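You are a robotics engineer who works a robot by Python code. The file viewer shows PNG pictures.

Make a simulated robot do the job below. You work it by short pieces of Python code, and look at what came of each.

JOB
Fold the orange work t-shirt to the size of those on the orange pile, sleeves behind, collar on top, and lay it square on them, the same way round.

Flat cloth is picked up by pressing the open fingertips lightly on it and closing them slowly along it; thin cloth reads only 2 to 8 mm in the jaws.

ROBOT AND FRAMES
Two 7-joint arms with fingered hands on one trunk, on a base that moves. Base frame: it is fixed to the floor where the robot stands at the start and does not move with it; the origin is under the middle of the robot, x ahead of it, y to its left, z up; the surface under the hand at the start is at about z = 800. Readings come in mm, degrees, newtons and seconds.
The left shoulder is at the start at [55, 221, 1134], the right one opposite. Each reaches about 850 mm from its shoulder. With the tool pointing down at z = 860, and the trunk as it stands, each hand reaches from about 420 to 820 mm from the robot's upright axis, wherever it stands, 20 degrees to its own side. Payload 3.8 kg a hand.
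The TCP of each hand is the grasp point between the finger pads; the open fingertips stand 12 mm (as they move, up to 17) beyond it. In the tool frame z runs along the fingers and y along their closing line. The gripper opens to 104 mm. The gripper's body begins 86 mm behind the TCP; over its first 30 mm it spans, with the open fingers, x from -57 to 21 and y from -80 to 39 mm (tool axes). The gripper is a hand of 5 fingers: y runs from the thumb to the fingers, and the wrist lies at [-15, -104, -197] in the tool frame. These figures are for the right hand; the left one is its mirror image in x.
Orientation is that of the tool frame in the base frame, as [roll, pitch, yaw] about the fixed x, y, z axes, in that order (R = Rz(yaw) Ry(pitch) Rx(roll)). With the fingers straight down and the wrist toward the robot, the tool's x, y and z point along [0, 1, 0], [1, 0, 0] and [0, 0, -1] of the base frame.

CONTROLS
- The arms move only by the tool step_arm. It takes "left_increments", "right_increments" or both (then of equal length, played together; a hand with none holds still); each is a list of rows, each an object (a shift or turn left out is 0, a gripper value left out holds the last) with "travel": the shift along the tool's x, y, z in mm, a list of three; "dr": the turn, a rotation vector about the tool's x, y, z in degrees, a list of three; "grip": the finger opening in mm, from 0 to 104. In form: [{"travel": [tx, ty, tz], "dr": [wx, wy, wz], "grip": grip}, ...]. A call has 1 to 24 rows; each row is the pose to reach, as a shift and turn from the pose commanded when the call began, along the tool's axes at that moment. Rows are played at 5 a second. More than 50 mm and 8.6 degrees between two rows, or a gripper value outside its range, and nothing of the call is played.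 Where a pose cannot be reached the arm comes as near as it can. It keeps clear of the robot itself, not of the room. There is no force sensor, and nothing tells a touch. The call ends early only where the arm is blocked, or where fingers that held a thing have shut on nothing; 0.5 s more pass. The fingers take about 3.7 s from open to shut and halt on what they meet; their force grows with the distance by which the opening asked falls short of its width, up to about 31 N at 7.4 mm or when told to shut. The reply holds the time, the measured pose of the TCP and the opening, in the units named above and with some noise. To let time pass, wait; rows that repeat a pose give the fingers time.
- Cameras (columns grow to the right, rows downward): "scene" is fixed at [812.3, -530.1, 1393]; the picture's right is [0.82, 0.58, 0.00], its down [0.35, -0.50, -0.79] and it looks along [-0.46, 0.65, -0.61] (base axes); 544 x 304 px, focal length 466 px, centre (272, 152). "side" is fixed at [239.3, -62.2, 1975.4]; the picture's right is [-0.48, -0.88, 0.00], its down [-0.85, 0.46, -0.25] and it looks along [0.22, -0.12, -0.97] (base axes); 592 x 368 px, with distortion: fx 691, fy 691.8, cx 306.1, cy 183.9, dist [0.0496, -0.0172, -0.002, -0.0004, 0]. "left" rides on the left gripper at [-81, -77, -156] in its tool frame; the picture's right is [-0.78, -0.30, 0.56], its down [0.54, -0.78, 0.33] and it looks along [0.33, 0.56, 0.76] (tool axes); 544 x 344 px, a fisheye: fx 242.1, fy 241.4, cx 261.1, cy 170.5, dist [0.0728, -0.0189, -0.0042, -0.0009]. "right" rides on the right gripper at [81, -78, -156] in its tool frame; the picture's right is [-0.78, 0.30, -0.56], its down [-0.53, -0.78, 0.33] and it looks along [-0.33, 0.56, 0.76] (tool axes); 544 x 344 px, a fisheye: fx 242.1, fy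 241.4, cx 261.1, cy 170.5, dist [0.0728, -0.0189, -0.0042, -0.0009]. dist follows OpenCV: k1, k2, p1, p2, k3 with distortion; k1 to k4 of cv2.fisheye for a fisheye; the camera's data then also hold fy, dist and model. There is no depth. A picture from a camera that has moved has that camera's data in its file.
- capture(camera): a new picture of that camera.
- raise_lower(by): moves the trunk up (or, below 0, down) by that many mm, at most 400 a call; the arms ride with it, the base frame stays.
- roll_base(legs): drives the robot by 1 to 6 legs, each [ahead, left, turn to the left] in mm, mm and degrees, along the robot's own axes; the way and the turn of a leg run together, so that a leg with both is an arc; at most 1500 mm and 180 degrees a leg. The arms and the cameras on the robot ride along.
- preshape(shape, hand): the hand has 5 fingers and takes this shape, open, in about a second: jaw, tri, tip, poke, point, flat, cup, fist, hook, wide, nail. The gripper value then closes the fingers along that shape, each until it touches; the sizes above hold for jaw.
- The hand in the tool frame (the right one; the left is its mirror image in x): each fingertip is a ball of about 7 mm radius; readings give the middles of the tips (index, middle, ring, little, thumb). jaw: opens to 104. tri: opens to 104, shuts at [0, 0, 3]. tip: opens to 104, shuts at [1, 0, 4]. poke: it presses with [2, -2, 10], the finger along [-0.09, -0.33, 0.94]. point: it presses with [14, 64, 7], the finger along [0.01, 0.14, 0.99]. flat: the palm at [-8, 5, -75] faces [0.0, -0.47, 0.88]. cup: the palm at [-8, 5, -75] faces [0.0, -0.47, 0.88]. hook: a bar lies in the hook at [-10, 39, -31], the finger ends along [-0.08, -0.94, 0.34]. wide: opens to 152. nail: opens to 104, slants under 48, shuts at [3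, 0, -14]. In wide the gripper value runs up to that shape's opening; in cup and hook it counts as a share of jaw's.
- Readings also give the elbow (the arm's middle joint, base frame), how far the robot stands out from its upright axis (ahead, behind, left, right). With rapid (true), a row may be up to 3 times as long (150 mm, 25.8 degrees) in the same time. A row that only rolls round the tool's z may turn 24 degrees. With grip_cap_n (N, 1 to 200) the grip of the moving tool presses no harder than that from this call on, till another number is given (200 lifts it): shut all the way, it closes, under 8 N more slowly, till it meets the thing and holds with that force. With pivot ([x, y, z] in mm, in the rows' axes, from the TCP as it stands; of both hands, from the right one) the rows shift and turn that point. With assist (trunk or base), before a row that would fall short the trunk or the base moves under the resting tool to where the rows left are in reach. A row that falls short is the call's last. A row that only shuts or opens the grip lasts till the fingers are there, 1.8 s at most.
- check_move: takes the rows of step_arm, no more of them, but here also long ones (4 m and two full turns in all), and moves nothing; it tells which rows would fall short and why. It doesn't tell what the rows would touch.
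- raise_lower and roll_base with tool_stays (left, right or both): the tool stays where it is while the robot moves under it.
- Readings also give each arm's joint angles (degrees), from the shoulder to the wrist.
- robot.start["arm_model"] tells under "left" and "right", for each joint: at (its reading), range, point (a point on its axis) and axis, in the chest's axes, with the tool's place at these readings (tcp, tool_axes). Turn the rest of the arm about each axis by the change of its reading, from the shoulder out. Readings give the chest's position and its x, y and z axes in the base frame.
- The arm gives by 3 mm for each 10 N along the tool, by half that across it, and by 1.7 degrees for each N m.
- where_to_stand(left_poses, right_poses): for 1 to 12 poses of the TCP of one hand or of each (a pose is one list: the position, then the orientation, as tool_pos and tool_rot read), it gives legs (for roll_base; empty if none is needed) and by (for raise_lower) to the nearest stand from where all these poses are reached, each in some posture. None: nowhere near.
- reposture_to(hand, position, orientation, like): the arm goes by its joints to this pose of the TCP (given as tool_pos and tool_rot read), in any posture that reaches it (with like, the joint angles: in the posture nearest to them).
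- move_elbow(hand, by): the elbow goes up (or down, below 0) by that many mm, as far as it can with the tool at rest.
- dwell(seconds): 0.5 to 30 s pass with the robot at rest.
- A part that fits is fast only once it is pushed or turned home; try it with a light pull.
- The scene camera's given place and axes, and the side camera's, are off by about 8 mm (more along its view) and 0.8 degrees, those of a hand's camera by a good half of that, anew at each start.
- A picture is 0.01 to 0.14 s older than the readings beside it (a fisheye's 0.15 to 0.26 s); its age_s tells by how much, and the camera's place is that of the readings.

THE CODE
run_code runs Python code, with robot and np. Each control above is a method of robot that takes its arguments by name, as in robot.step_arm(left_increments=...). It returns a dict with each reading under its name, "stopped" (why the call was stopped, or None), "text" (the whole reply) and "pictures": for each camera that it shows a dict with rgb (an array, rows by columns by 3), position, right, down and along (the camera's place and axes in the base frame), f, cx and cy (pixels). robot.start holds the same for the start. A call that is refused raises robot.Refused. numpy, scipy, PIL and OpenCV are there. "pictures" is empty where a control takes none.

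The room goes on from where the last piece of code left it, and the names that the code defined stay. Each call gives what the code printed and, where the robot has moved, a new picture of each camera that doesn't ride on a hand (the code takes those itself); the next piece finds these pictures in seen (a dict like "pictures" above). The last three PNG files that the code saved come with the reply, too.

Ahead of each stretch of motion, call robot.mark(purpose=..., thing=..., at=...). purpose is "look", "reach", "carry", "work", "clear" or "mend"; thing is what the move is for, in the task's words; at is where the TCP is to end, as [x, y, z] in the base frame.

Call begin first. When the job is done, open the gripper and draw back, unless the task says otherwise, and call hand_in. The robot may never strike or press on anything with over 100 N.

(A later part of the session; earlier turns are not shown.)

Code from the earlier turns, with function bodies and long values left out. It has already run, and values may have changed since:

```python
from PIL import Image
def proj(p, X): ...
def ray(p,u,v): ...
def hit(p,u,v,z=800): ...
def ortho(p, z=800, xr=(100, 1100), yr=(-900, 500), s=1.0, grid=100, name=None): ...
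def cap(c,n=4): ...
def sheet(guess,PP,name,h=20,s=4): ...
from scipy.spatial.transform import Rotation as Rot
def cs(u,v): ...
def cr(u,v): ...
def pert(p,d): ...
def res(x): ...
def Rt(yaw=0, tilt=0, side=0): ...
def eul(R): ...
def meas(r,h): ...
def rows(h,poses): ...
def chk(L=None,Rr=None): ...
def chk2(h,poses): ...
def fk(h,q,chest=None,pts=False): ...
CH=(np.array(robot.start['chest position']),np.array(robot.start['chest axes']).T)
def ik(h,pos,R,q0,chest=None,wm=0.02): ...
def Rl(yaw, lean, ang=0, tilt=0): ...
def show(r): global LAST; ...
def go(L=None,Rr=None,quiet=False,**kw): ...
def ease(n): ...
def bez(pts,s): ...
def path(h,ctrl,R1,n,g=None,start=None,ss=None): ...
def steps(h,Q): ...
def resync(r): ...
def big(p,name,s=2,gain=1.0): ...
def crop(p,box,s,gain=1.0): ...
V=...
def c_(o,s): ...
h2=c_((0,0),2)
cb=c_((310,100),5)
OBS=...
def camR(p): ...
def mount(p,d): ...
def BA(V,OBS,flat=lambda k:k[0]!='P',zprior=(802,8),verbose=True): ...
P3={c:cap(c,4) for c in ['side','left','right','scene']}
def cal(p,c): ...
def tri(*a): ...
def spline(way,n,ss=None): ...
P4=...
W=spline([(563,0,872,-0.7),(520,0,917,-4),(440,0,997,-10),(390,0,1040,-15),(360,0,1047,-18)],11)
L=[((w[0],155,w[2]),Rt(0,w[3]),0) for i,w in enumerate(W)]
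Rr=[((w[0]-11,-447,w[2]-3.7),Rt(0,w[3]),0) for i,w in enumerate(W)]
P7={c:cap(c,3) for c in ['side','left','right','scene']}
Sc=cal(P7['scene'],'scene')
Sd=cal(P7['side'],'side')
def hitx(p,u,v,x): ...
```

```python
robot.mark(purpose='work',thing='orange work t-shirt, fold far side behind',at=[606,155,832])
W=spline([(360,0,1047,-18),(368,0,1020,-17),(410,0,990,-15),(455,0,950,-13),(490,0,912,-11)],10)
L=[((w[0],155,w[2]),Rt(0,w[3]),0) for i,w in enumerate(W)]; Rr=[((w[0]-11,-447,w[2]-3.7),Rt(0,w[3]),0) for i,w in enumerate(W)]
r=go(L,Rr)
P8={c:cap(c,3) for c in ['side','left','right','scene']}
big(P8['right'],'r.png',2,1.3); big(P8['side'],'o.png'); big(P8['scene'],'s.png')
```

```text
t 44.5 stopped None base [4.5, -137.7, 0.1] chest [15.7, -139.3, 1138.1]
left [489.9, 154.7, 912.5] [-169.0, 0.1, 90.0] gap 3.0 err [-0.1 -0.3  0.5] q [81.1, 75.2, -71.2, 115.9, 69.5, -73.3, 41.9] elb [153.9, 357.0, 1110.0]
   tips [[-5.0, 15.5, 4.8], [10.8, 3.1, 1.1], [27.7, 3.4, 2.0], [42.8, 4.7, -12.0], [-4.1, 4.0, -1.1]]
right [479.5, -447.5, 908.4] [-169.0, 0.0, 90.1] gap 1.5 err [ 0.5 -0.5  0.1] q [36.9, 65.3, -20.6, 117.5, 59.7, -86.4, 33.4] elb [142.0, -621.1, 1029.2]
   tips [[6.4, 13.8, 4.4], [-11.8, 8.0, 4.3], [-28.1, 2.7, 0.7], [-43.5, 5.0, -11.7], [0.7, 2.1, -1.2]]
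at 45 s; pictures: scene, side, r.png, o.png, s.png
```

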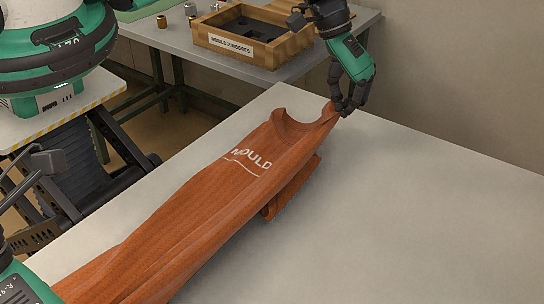

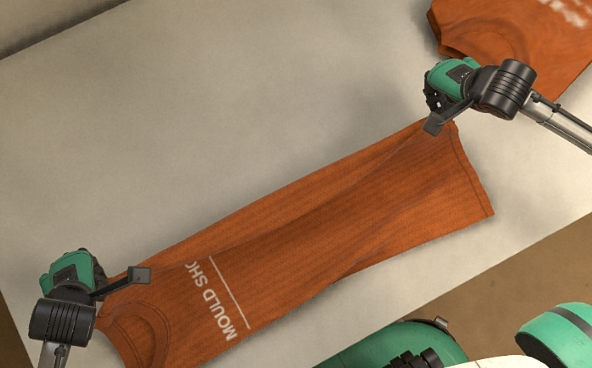

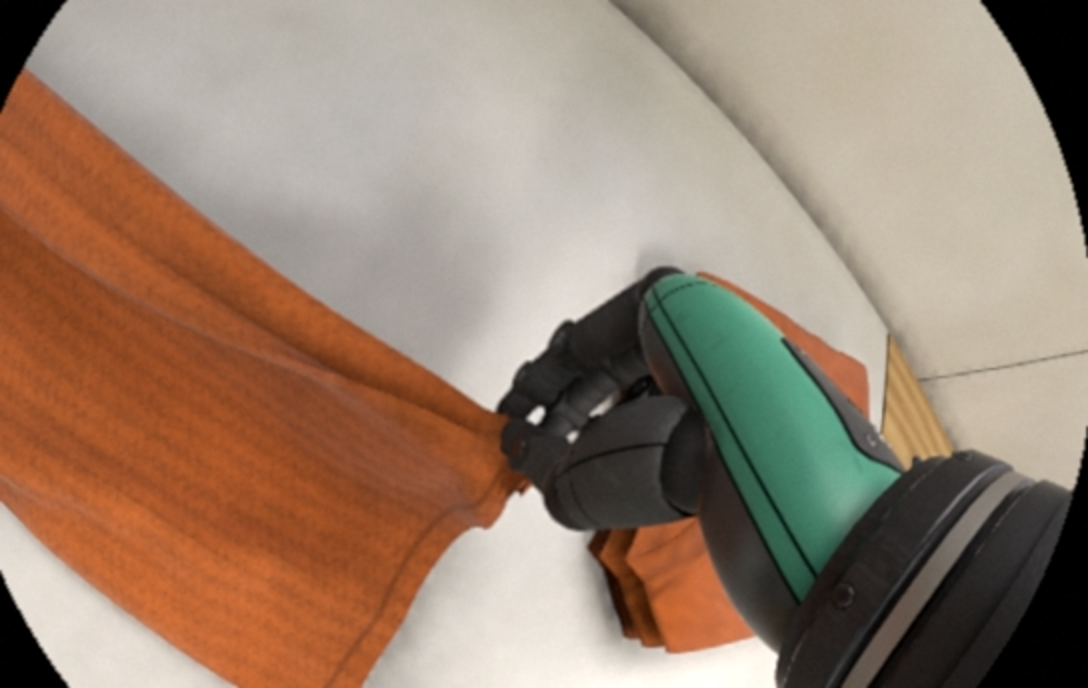

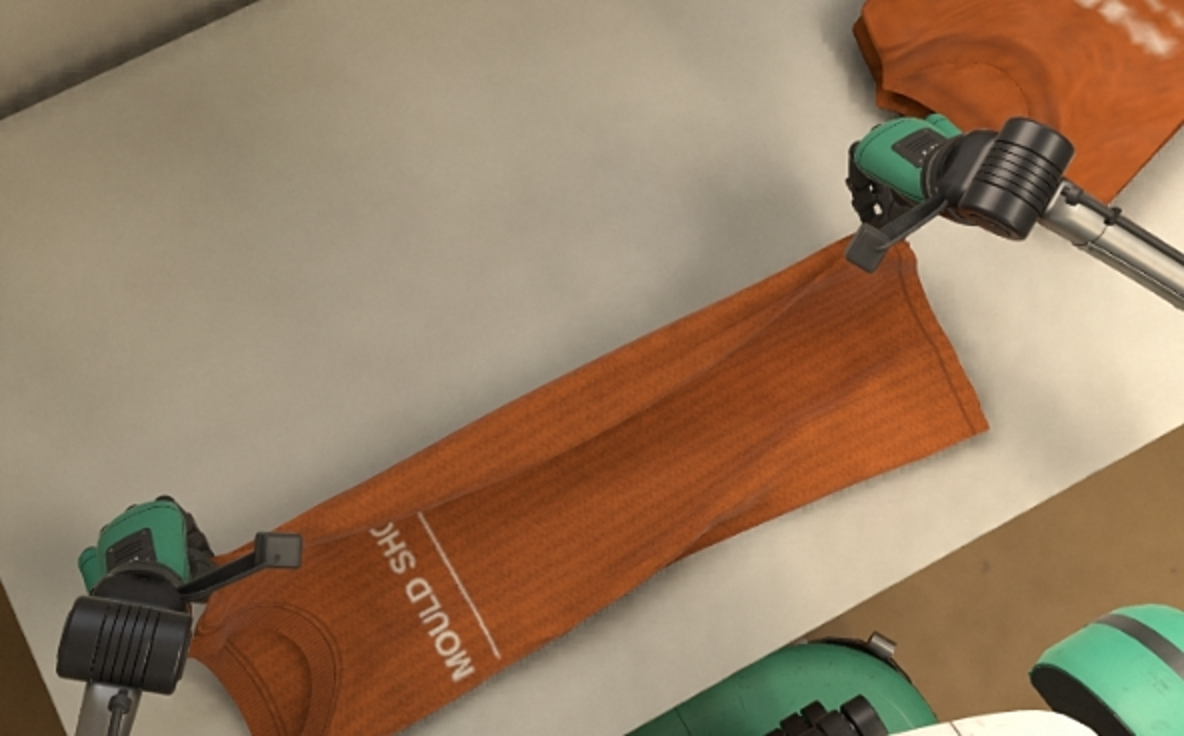

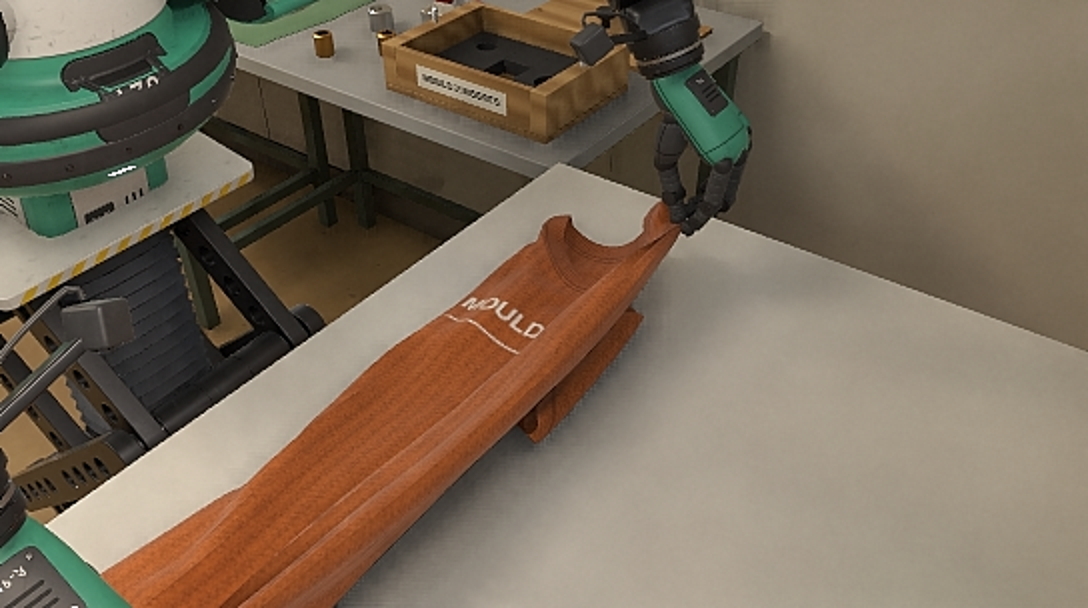

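```python
W=spline([(490,0,912,-11),(525,0,880,-9),(565,0,852,-7),(603,0,834,-5)],8)
L=[((w[0],155,w[2]),Rt(0,w[3]),0) for i,w in enumerate(W)]; Rr=[((w[0]-11,-447,w[2]-3.7),Rt(0,w[3]),0) for i,w in enumerate(W)]
r=go(L,Rr)
P8={c:cap(c,3) for c in ['side','left','right','scene']}
big(P8['right'],'r.png',2,1.3); big(P8['scene'],'s.png')
ortho(cal(P8['side'],'side'),z=815,xr=(200,800),yr=(-700,350),s=1.3,grid=50,name='o.png')
```

```text
t 47.3 stopped None base [4.4, -137.7, 0.1] chest [15.5, -139.4, 1138.1]
left [602.9, 154.9, 834.4] [-175.2, 0.0, 89.8] gap 3.0 err [-0.1 -0.1  0.4] q [75.2, 58.1, -73.6, 90.9, 58.9, -59.3, 36.9] elb [221.2, 315.0, 1067.9]
   tips [[-5.0, 15.5, 4.8], [10.8, 3.1, 1.1], [27.7, 3.4, 2.0], [42.8, 4.7, -12.0], [-4.3, 3.7, -1.8]]
right [592.5, -447.9, 830.8] [-175.0, 0.0, 89.9] gap 1.5 err [ 0.5 -0.9  0.5] q [45.1, 47.9, -31.0, 92.7, 44.4, -73.3, 23.6] elb [197.9, -566.9, 980.2]
   tips [[6.4, 13.8, 4.4], [-11.8, 8.0, 4.3], [-28.1, 2.7, 0.7], [-43.5, 5.0, -11.7], [0.7, 2.1, -1.2]]
at 47 s; pictures: scene, side, r.png, s.png, o.png
```

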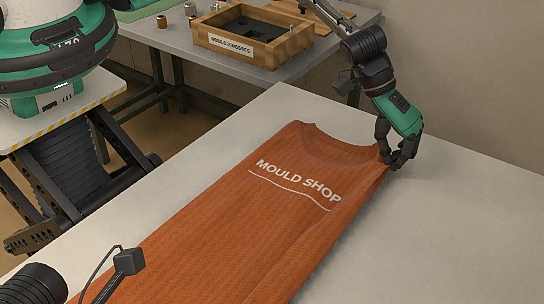

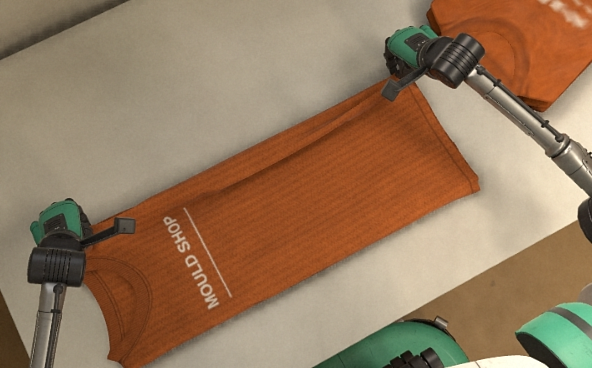

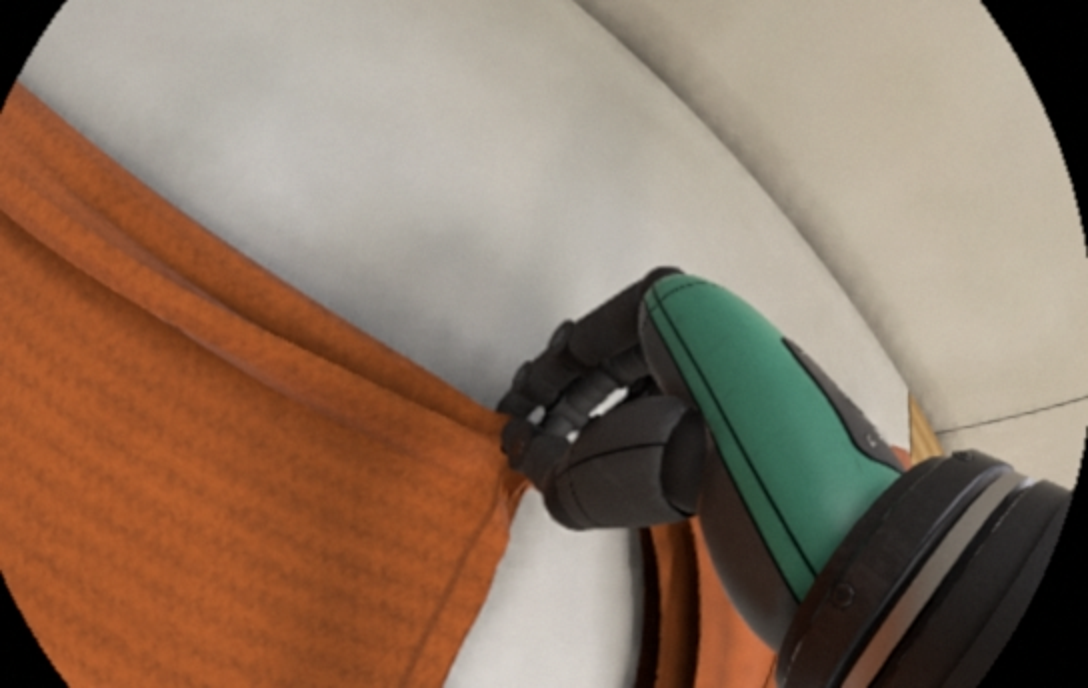

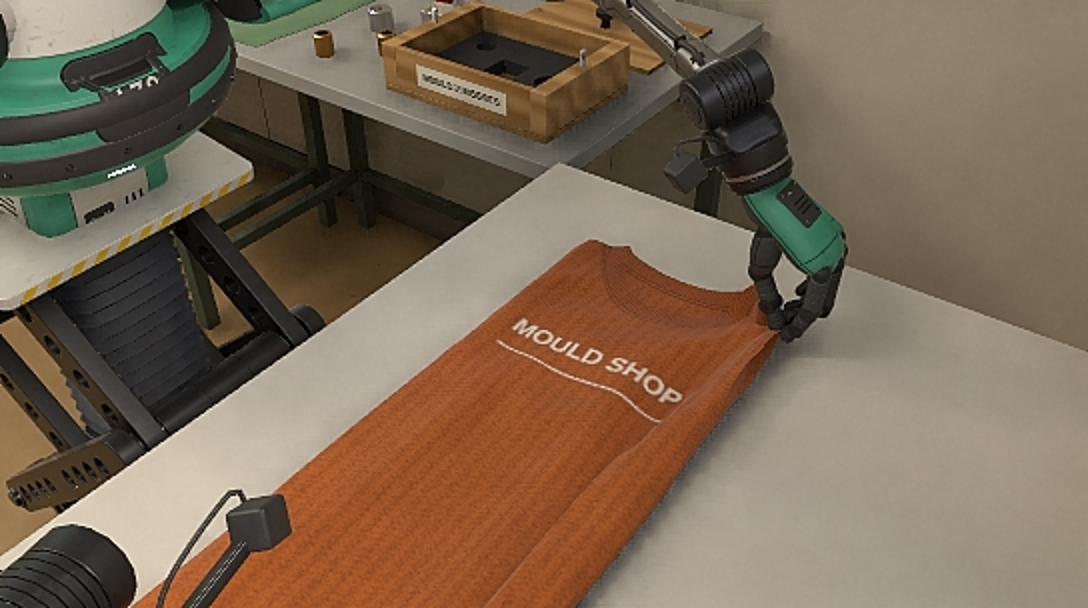

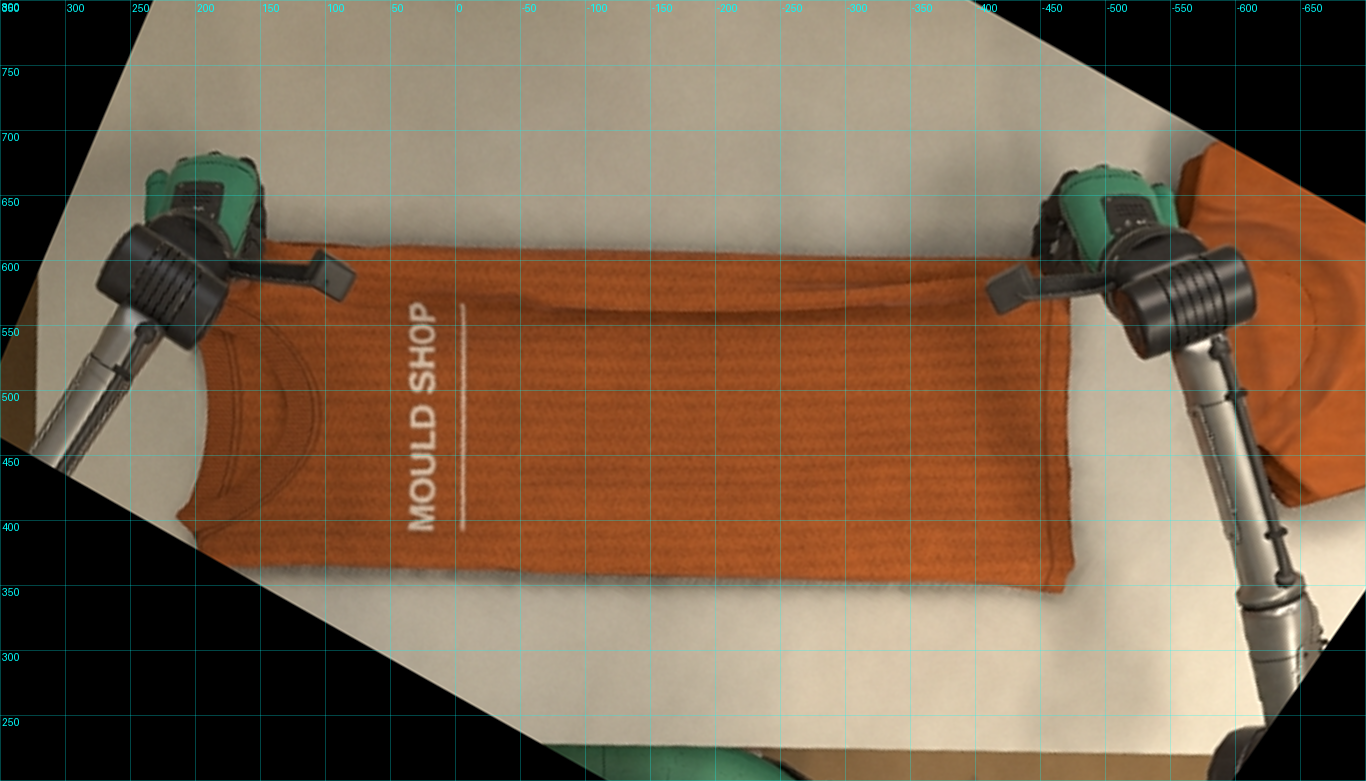

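```python
W=[(608,833),(616,832),(623,831)]
L=[((x,155,z),Rt(0,-5),0) for x,z in W]; Rr=[((x-11,-447,z-3.7),Rt(0,-5),0) for x,z in W]
r=go(L,Rr)
P8={c:cap(c,3) for c in ['side','scene']}
big(P8['scene'],'s.png')
ortho(cal(P8['side'],'side'),z=815,xr=(200,800),yr=(-700,350),s=1.3,grid=50,name='o.png')
```

```text
t 48.4 stopped None base [4.5, -137.7, 0.1] chest [16.2, -139.3, 1138.2]
left [624.1, 155.0, 831.3] [-175.2, 0.0, 89.9] gap 3.0 err [1.1 0.  0.3] q [75.9, 54.3, -73.2, 84.8, 59.6, -58.8, 34.1] elb [236.0, 303.1, 1064.0]
   tips [[-5.0, 15.5, 4.8], [10.8, 3.1, 1.1], [27.7, 3.4, 2.0], [42.8, 4.7, -12.0], [-4.3, 3.7, -1.8]]
right [612.4, -448.0, 828.2] [-174.9, 0.0, 89.9] gap 1.5 err [ 0.4 -1.   0.9] q [48.4, 44.7, -32.2, 87.1, 43.6, -72.7, 21.2] elb [214.0, -554.1, 978.9]
   tips [[6.4, 13.8, 4.4], [-11.8, 8.0, 4.3], [-28.1, 2.7, 0.7], [-43.5, 5.0, -11.7], [0.7, 2.1, -1.2]]
at 48 s; pictures: scene, side, s.png, o.png
```

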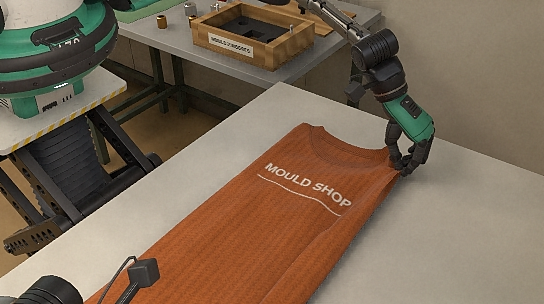

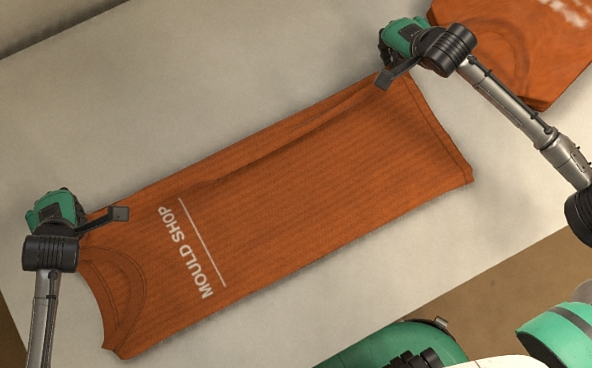

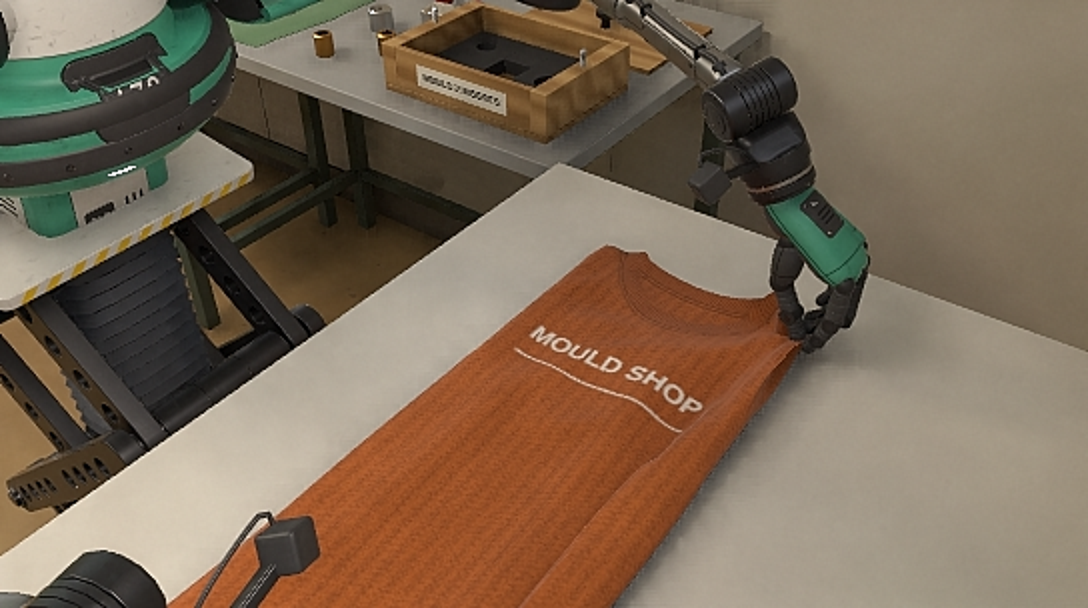

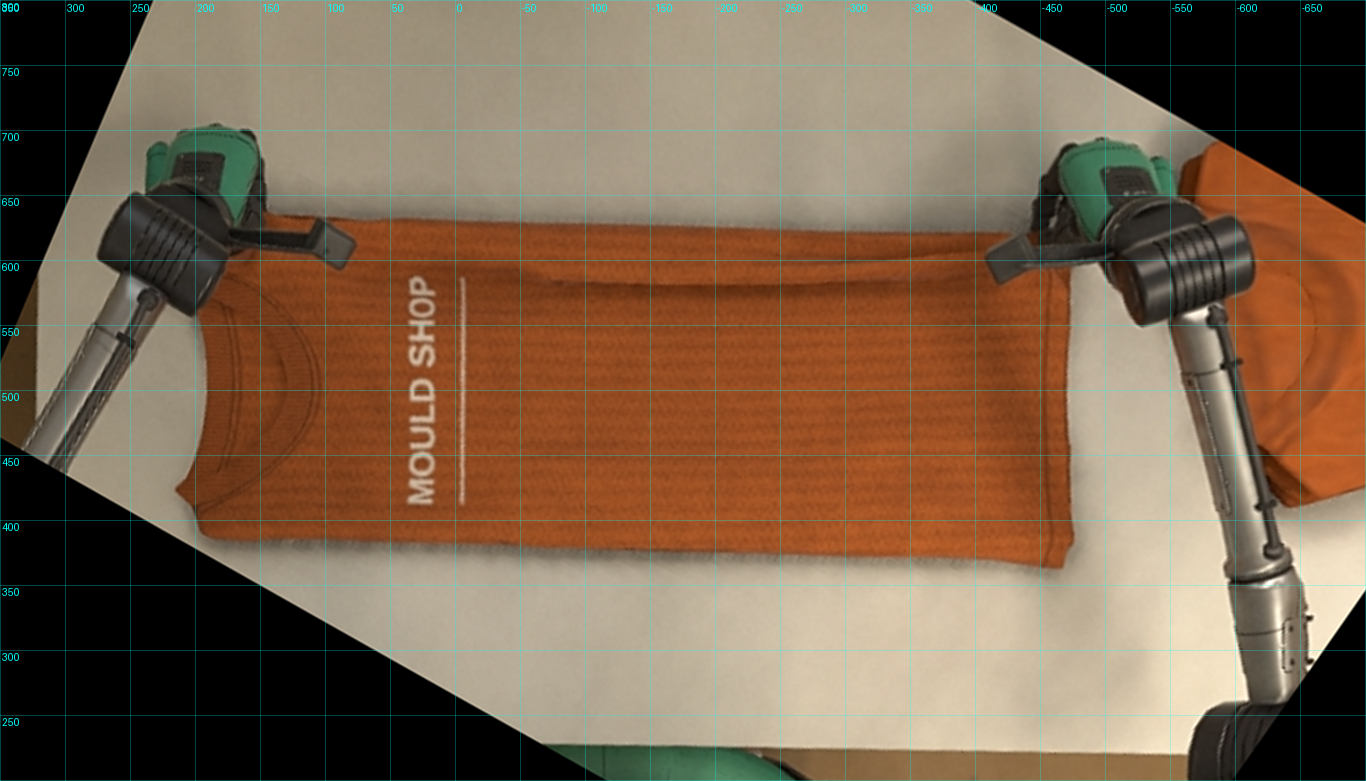

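```python
robot.mark(purpose='clear',thing='orange work t-shirt, far fold',at=[636,155,890])
rel=[(626,831,12),(630,832,20),(634,833,27),(637,836,33),(639,843,39),(639,860,44),(636,890,50)]
L=[((x,155,z),Rt(0,-5),g) for x,z,g in rel]; Rr=[((x-11,-447,z-3.7),Rt(0,-5),g) for x,z,g in rel]
r=go(L,Rr)
P9={c:cap(c,4) for c in ['side','scene','left','right']}
big(P9['scene'],'s.png'); big(P9['right'],'r.png',2,1.3)
ortho(cal(P9['side'],'side'),z=815,xr=(200,800),yr=(-700,350),s=1.3,grid=50,name='o.png')
```

```text
t 50.3 stopped None base [4.4, -137.7, 0.1] chest [15.2, -139.3, 1139.7]
left [635.9, 154.8, 890.4] [-175.3, 0.0, 89.9] gap 48.1 err [-0.1 -0.2  0.4] q [81.6, 53.2, -71.6, 83.4, 63.1, -64.8, 31.3] elb [245.0, 299.1, 1084.0]
   tips [[-5.5, 31.8, 4.3], [11.4, 31.9, 3.5], [28.1, 31.8, 0.4], [41.5, 34.1, -11.3], [0.4, -32.9, 3.6]]
right [624.6, -447.6, 886.6] [-175.1, 0.1, 89.9] gap 47.0 err [-0.4 -0.6  0.3] q [55.4, 43.3, -31.4, 85.8, 45.0, -79.4, 19.6] elb [234.1, -548.9, 998.0]
   tips [[5.9, 31.6, 3.1], [-11.5, 31.5, 3.6], [-28.1, 33.4, -0.2], [-43.4, 35.5, -12.8], [-0.3, -31.9, 2.8]]
at 50 s; pictures: scene, side, s.png, r.png, o.png
```

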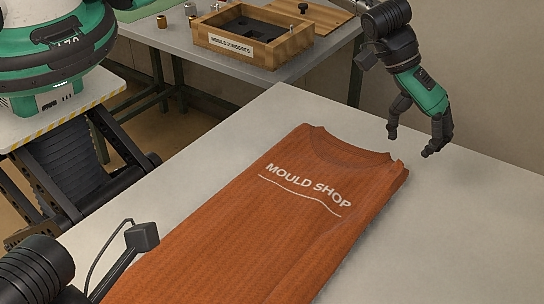

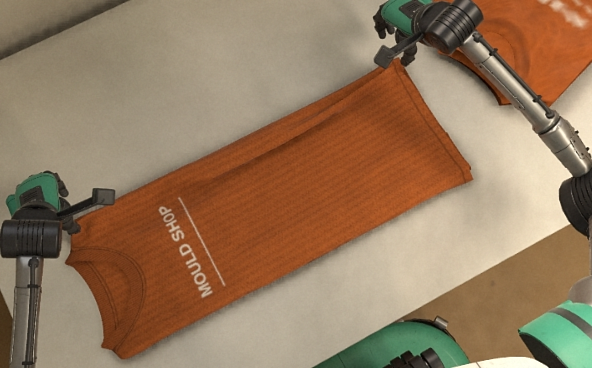

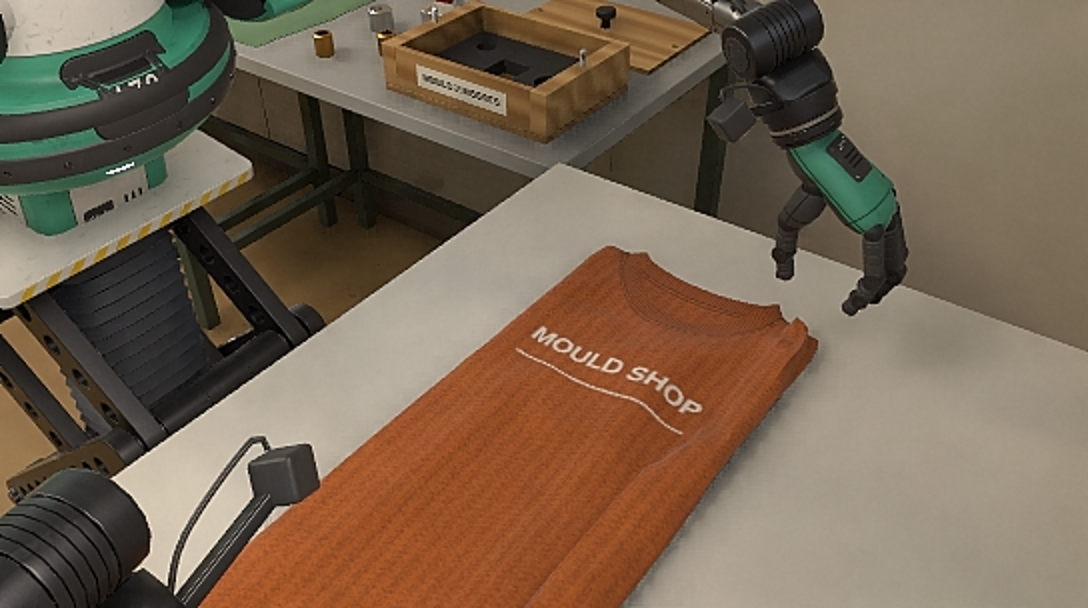

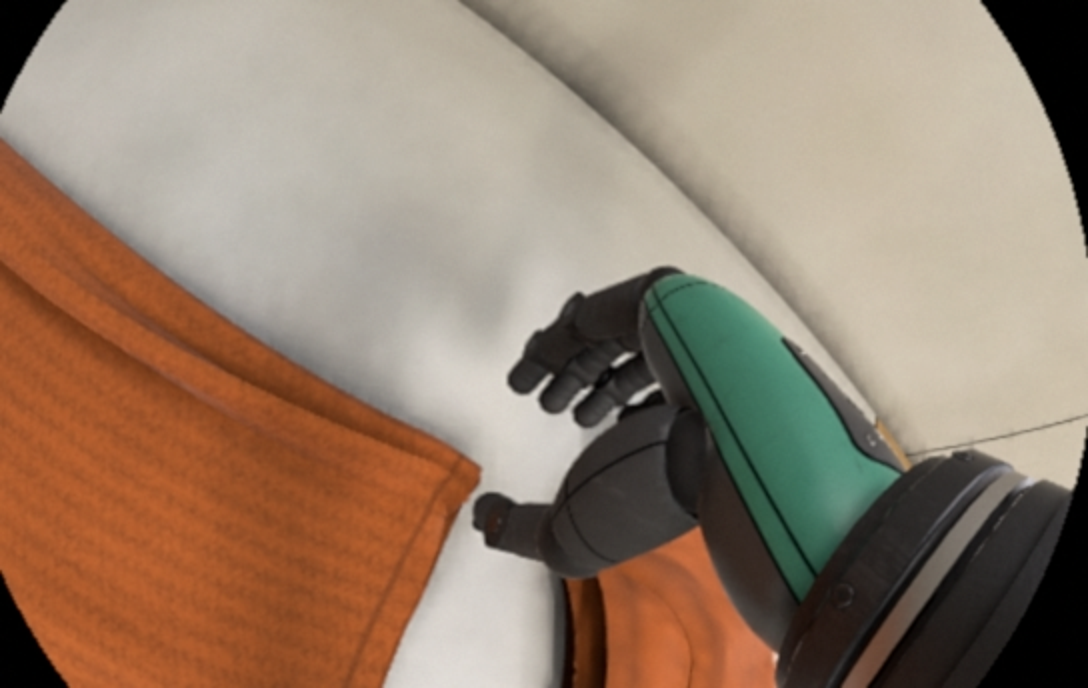

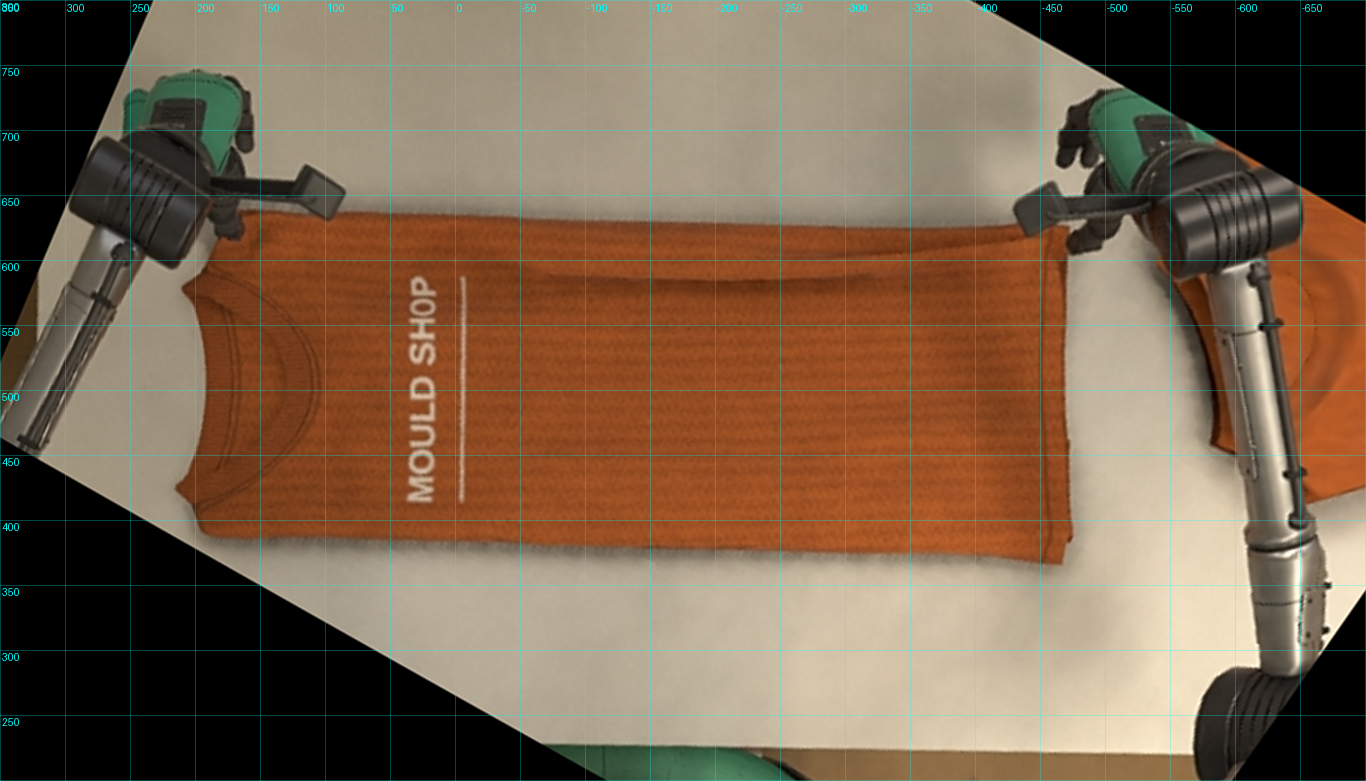

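```python
crop(P4['right'],(350,50,500,240),6,1.2).save('a.png')
crop(P7['right'],(285,80,445,220),7,1.2).save('b.png')
crop(P3['right'],(195,240,365,344),7,1.3).save('c.png')
```

```text
at 50 s; pictures: a.png, b.png, c.png
```

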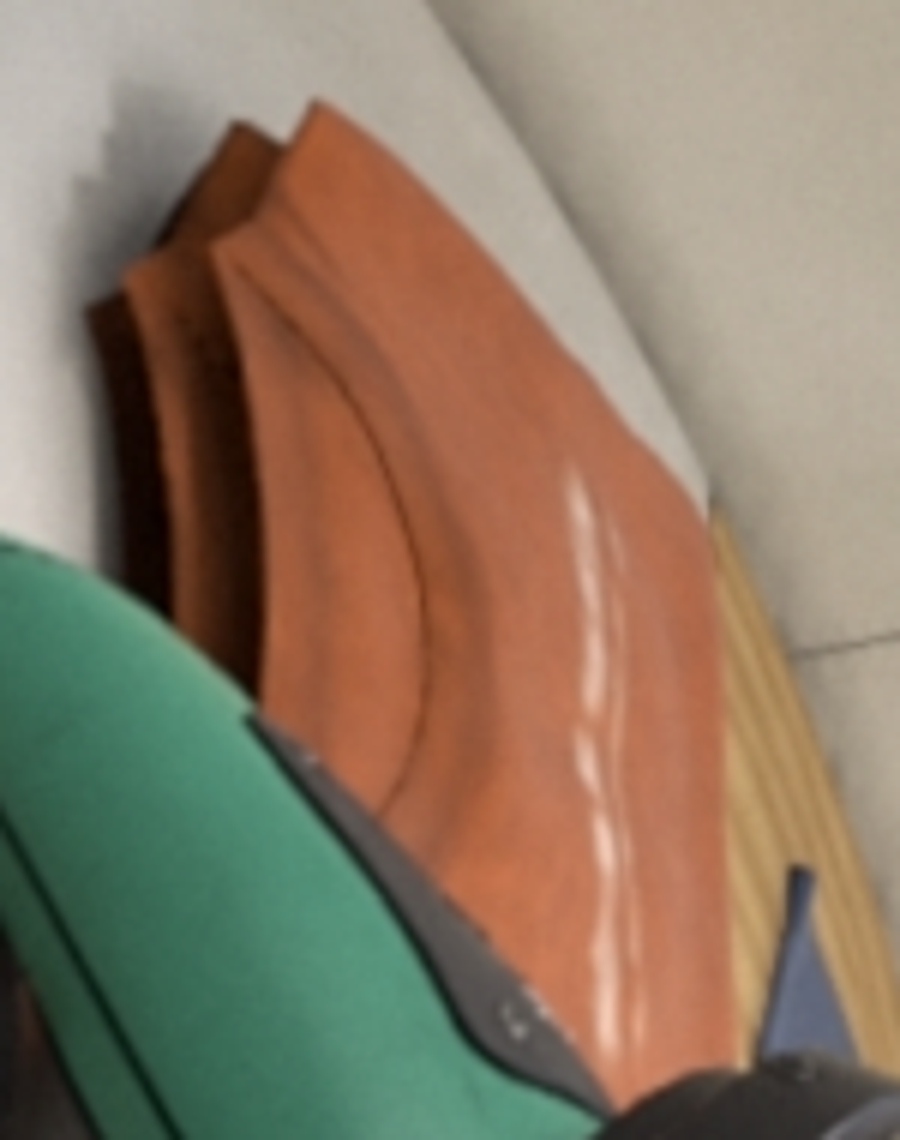

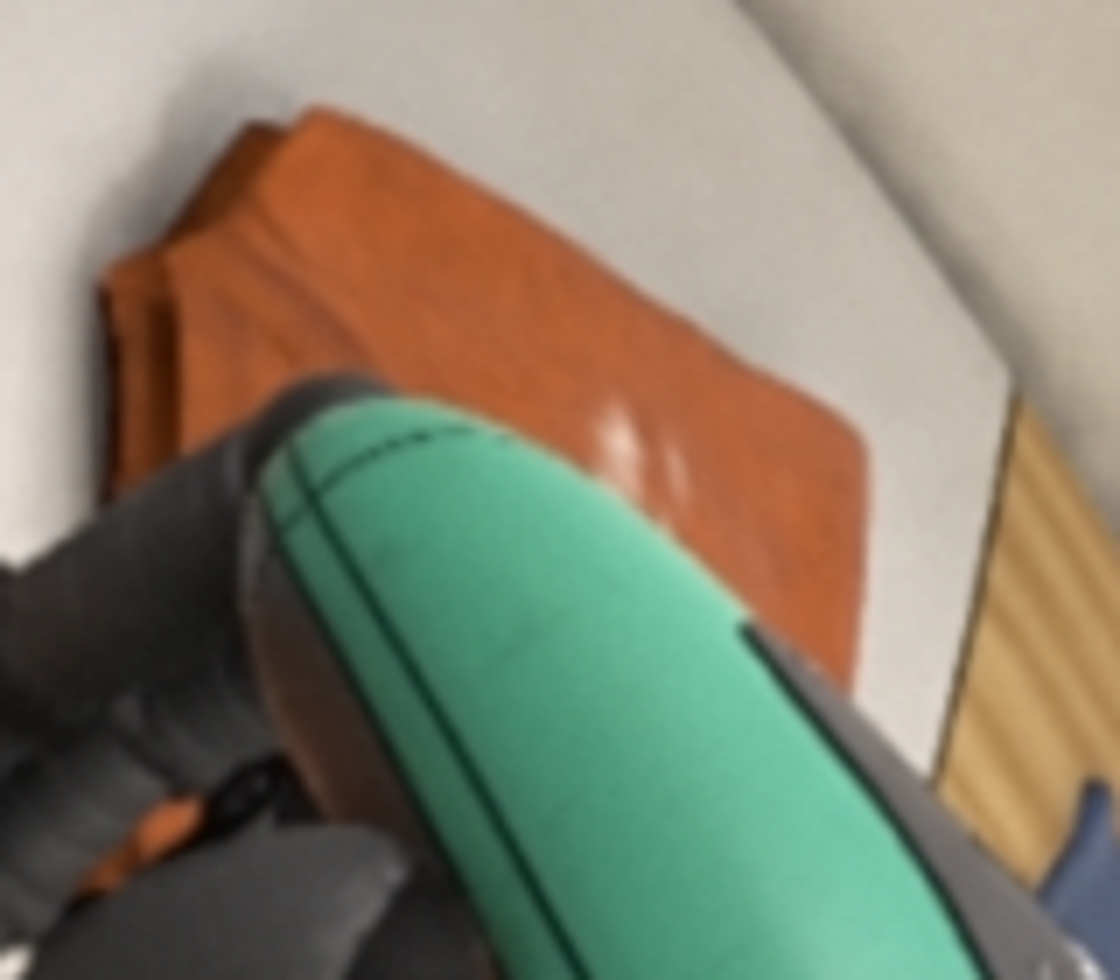

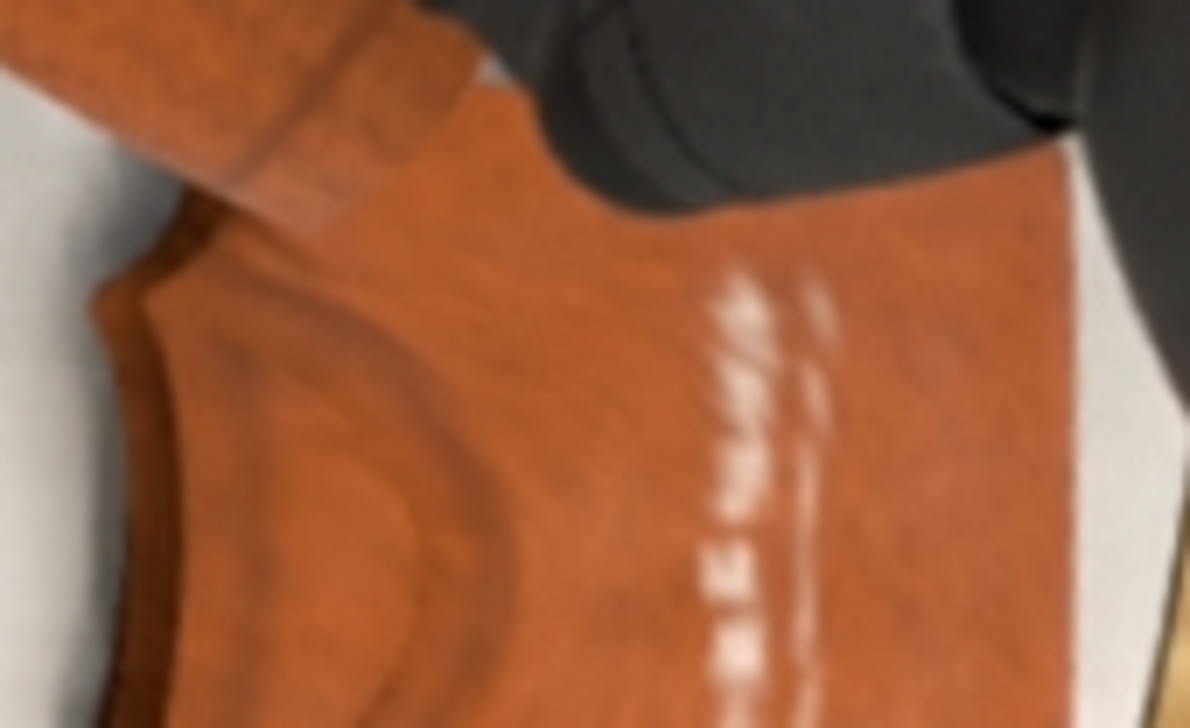

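```python
V.update({'r3':('right',P3['right']),'r4':('right',P4['right']),'r7':('right',P7['right'])})
c4=c_((350,50),6); c7=c_((285,80),7); c3=c_((195,240),7)
OB2=[o for o in OBS if not((o[0]=='r2' and o[1] in('Plsn','Ptsn')) or o[1] in('Plsn','Plcn'))]
OB2+=[('r4','Ptsf',c4(316,98),.8),('r4','Plsf',c4(238,120),.8),('r4','Ptcf',c4(212,247),.8),('r4','Plcf',c4(124,275),.8),('r4','Ptbf',c4(712,525),1.5),('r4','PP',c4(575,475),1.2),
('r7','Ptsf',c7(310,104),.8),('r7','Plsf',c7(250,122),.8),('r7','Ptcf',c7(162,250),.8),('r7','Plcf',c7(105,272),.8),('r7','Ptbf',c7(868,435),1.2),('r7','PP',c7(615,415),1.2),
('r3','Ptcf',c3(143,303),.8),('r3','Plcf',c3(90,303),.8),('r3','PP',c3(738,280),1.2),('r3','Ptbf',c3(1068,135),2),('r2','PP',cb(538,385),1.2)]
MC,CV,X,ZT=BA(V,OB2,zprior=(805,2))
zt=X['Ptcf'][2]
W=Image.new('RGB',(1500,1100))
for i,v in enumerate(['side','r1','r3','r7']):
    W.paste(ortho(CV[v],z=zt,xr=(380,830),yr=(-1050,-480),s=1.2,grid=50),((i%2)*700,(i//2)*550))
W.save('a.png')
```

```text
cost 15.762615393635578 z 805.5007332740487 1.7303511223239163
scene [ 2.43  3.52  3.24 -0.56  0.2   0.43]
side [ 0.91  1.27 -1.45 -0.15  0.13  0.49]
left [ 3.14  2.61  2.6  -0.43 -0.39 -0.12]
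right [ 2.78 -2.16 -1.95 -0.11  0.08  0.26]
PM [ 505.6 -765.7  859.5] [4.3 7.5 8.1]
PP [ 665.9 -716.   856. ] [4.6 5.1 3.9]
Plcf [ 595.6 -537.2  821.5] [3.5 3.3 3.4]
Plsf [ 665.8 -552.7  835.1] [4.  3.4 3.2]
Ptbf [ 763.3 -861.2  856. ] [ 8.4 10.1  6.7]
Ptcf [ 599.7 -542.   842.7] [3.5 3.2 3.2]
Ptcn [ 460.9 -586.   843.4] [ 4.   7.  10.5]
Ptsf [ 669.3 -559.2  855.7] [3.9 3.4 3. ]
Ptsn [ 412.9 -647.2  849.1] [3.6 6.8 9.1]
cf [678.4 225.  805.5] [3.3 3.4 1.8]
cn [524.4 226.4 805.5] [3.5 4.3 1.8]
fa [845.2 -64.2 805.5] [3.5 3.1 1.8]
fh [ 836.1 -477.3  805.6] [4.2 3.5 1.8]
fsl [891.1 -83.8 808.5] [3.9 3.2 2.7]
lf [688.6  -3.4 805.5] [3.  2.9 1.8]
ln [ 5.073e+02 -7.000e-01  8.056e+02] [2.7 2.7 1.8]
na [348.8 -56.9 805.4] [2.7 2.7 1.8]
nh [ 343.5 -470.4  805.5] [2.9 3.1 1.8]
nsl [301.5 -75.9 806.2] [2.7 2.7 2.4]
at 50 s; pictures: a.png
```

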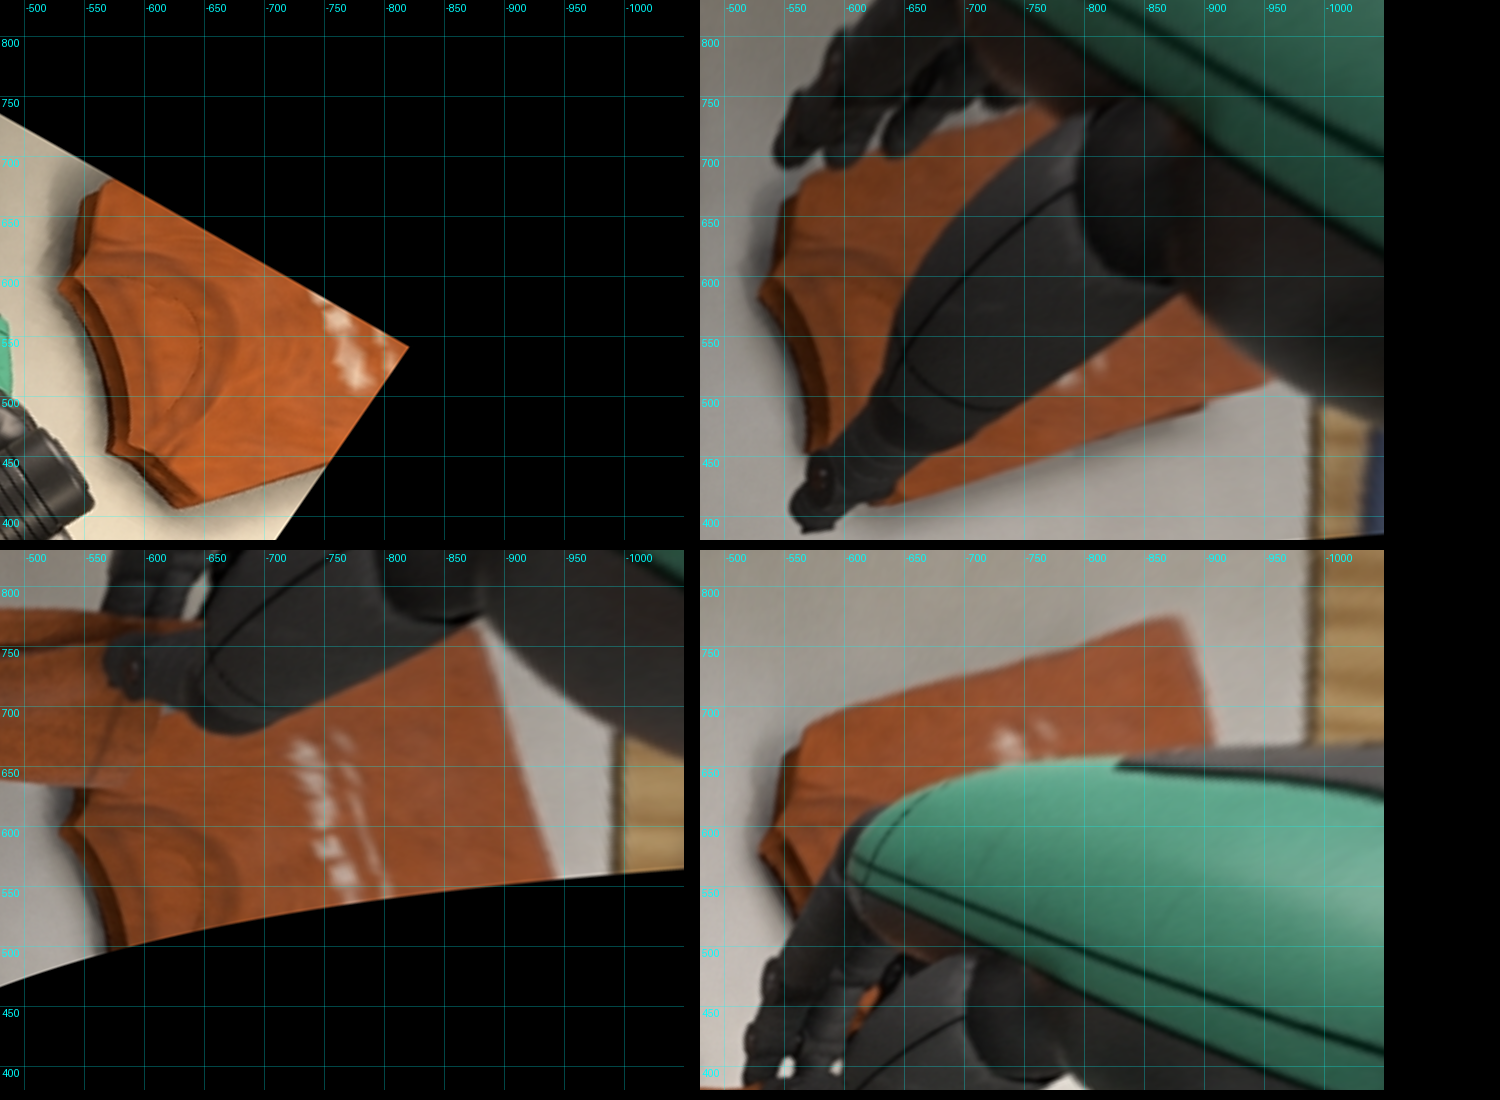

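```python
ANG=17.5; e1=np.array([np.cos(np.radians(ANG)),np.sin(np.radians(ANG)),0]); eu=np.array([-e1[1],e1[0],0])
PB=np.array([634.5,-900.5,855.]); PC=PB+352*eu
print(PC)
for lean in(0,12):
    L=path('left',[(620,0,930),(600,-143,920),(600,-143,840)],Rl(-90,lean),15,46)+[((600,-143,818),Rl(-90,lean),46)]
    Rr=path('right',[(520,-330,930),(410,-143,920),(410,-143,840)],Rl(90,lean),15,46)+[((410,-143,815),Rl(90,lean),46)]
    for z,dx,ln in((950,0,lean),(1100,-20,18),(1220,-40,25)):
        L.append(((600+dx,-143,z),Rl(-90,ln),0)); Rr.append(((410+dx,-143,z),Rl(90,ln),0))
    print(lean,robot.check_move(left_increments=rows('left',L),right_increments=rows('right',Rr))['text'])
def chest_at(x,y,hd,dz=0):
    Rz=Rot.from_euler('z',hd,degrees=True).as_matrix(); return (Rz@CH[0]+[x,y,dz],Rz@CH[1])
for by,hd in((-750,0),(-750,-15),(-720,-25),(-680,-30)):
  for lean in(10,20):
    ch=chest_at(0,by,hd); print('base',by,hd,'lean',lean)
    for h,sg in(('left',1),('right',-1)):
        q=np.array([90,40,-60,80,80,-70,-30.]); out=[]
        for s,z,ln in((400,1200,25),(200,1040,(25+lean)/2),(15,885,lean)):
            M=PB+s*eu; M[2]=z
            q,e,a=ik(h,M+sg*95*e1,Rl(-90*sg,ln,ANG),q,ch); out.append((round(e),round(a),q.round(0).astype(int).tolist()))
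        print(' ',h,out)
```

```text
[ 528.65155857 -564.79163334  855.        ]
0 every row is in reach
left fingertips at the last pose, as now bent (base frame): [[556.0, -176.0, 1214.0], [571.0, -176.0, 1221.0], [585.0, -176.0, 1232.0], [593.0, -178.0, 1249.0], [562.0, -111.0, 1218.0]]
right fingertips at the last pose, as now bent (base frame): [[367.0, -112.0, 1214.0], [382.0, -112.0, 1221.0], [396.0, -111.0, 1232.0], [404.0, -109.0, 1249.0], [372.0, -176.0, 1218.0]]
12 every row is in reach
left fingertips at the last pose, as now bent (base frame): [[556.0, -176.0, 1214.0], [571.0, -176.0, 1221.0], [585.0, -176.0, 1232.0], [593.0, -178.0, 1249.0], [562.0, -111.0, 1218.0]]
right fingertips at the last pose, as now bent (base frame): [[367.0, -112.0, 1214.0], [382.0, -112.0, 1221.0], [396.0, -111.0, 1232.0], [404.0, -109.0, 1249.0], [372.0, -176.0, 1218.0]]
base -750 0 lean 10
  left [(0, 0, [110, 49, -61, 74, 99, -85, -52]), (0, 0, [98, 27, -71, 67, 90, -68, -40]), (26, 4, [92, -15, -73, 11, 94, -52, -58])]
  right [(0, 0, [115, 2, -65, 79, 98, -74, -32]), (0, 0, [94, 35, -67, 100, 103, -72, -49]), (0, 0, [78, 48, -68, 83, 110, -77, -82])]
base -750 0 lean 20
  left [(0, 0, [110, 49, -61, 74, 99, -85, -52]), (0, 0, [97, 30, -71, 73, 85, -65, -38]), (9, 1, [91, -17, -76, 12, 91, -47, -59])]
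  right [(0, 0, [115, 2, -65, 79, 98, -74, -32]), (0, 0, [93, 37, -67, 104, 100, -69, -49]), (0, 0, [72, 54, -64, 92, 107, -68, -85])]
base -750 -15 lean 10
  left [(0, 0, [108, 73, -58, 87, 100, -89, -47]), (0, 0, [95, 54, -68, 86, 89, -68, -32]), (0, 0, [87, 15, -72, 41, 87, -56, -41])]
  right [(0, 0, [125, -14, -72, 63, 115, -67, -46]), (0, 0, [101, 14, -76, 83, 111, -70, -60]), (0, 0, [86, 22, -76, 63, 111, -80, -89])]
base -750 -15 lean 20
  left [(0, 0, [108, 73, -58, 87, 100, -89, -47]), (0, 0, [94, 56, -68, 91, 85, -65, -30]), (0, 0, [86, 21, -76, 55, 75, -50, -31])]
  right [(0, 0, [125, -14, -72, 63, 115, -67, -46]), (0, 0, [100, 17, -76, 89, 108, -65, -60]), (0, 0, [82, 29, -73, 74, 109, -71, -92])]
base -720 -25 lean 10
  left [(0, 0, [104, 87, -51, 96, 100, -90, -43]), (0, 0, [90, 67, -63, 95, 87, -69, -26]), (0, 0, [84, 31, -70, 56, 81, -55, -30])]
  right [(0, 0, [129, -20, -74, 58, 125, -67, -56]), (0, 0, [103, 3, -78, 73, 116, -72, -69]), (0, 0, [90, 3, -79, 40, 114, -86, -102])]
base -720 -25 lean 20
  left [(0, 0, [104, 87, -51, 96, 100, -90, -43]), (0, 0, [90, 69, -63, 100, 82, -66, -24]), (0, 0, [83, 34, -72, 67, 68, -51, -22])]
  right [(0, 0, [129, -20, -74, 58, 125, -67, -56]), (0, 0, [102, 7, -78, 79, 114, -67, -70]), (0, 0, [85, 13, -75, 57, 111, -76, -102])]
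base -680 -30 lean 10
  left [(0, 0, [101, 91, -47, 101, 100, -90, -37]), (0, 0, [88, 70, -61, 98, 84, -69, -21]), (0, 0, [83, 33, -68, 58, 78, -56, -26])]
  right [(0, 0, [127, -19, -72, 60, 126, -68, -59]), (0, 0, [102, 1, -77, 68, 118, -76, -76]), (4, 1, [93, -12, -78, 12, 113, -93, -116])]
base -680 -30 lean 20
  left [(0, 0, [101, 91, -47, 101, 100, -90, -37]), (0, 0, [87, 71, -61, 102, 79, -67, -19]), (0, 0, [82, 36, -71, 68, 65, -52, -18])]
  right [(0, 0, [127, -19, -72, 60, 126, -68, -59]), (0, 0, [101, 4, -76, 75, 115, -71, -76]), (0, 0, [87, 4, -75, 42, 113, -82, -111])]
at 50 s; pictures: scene, side
```

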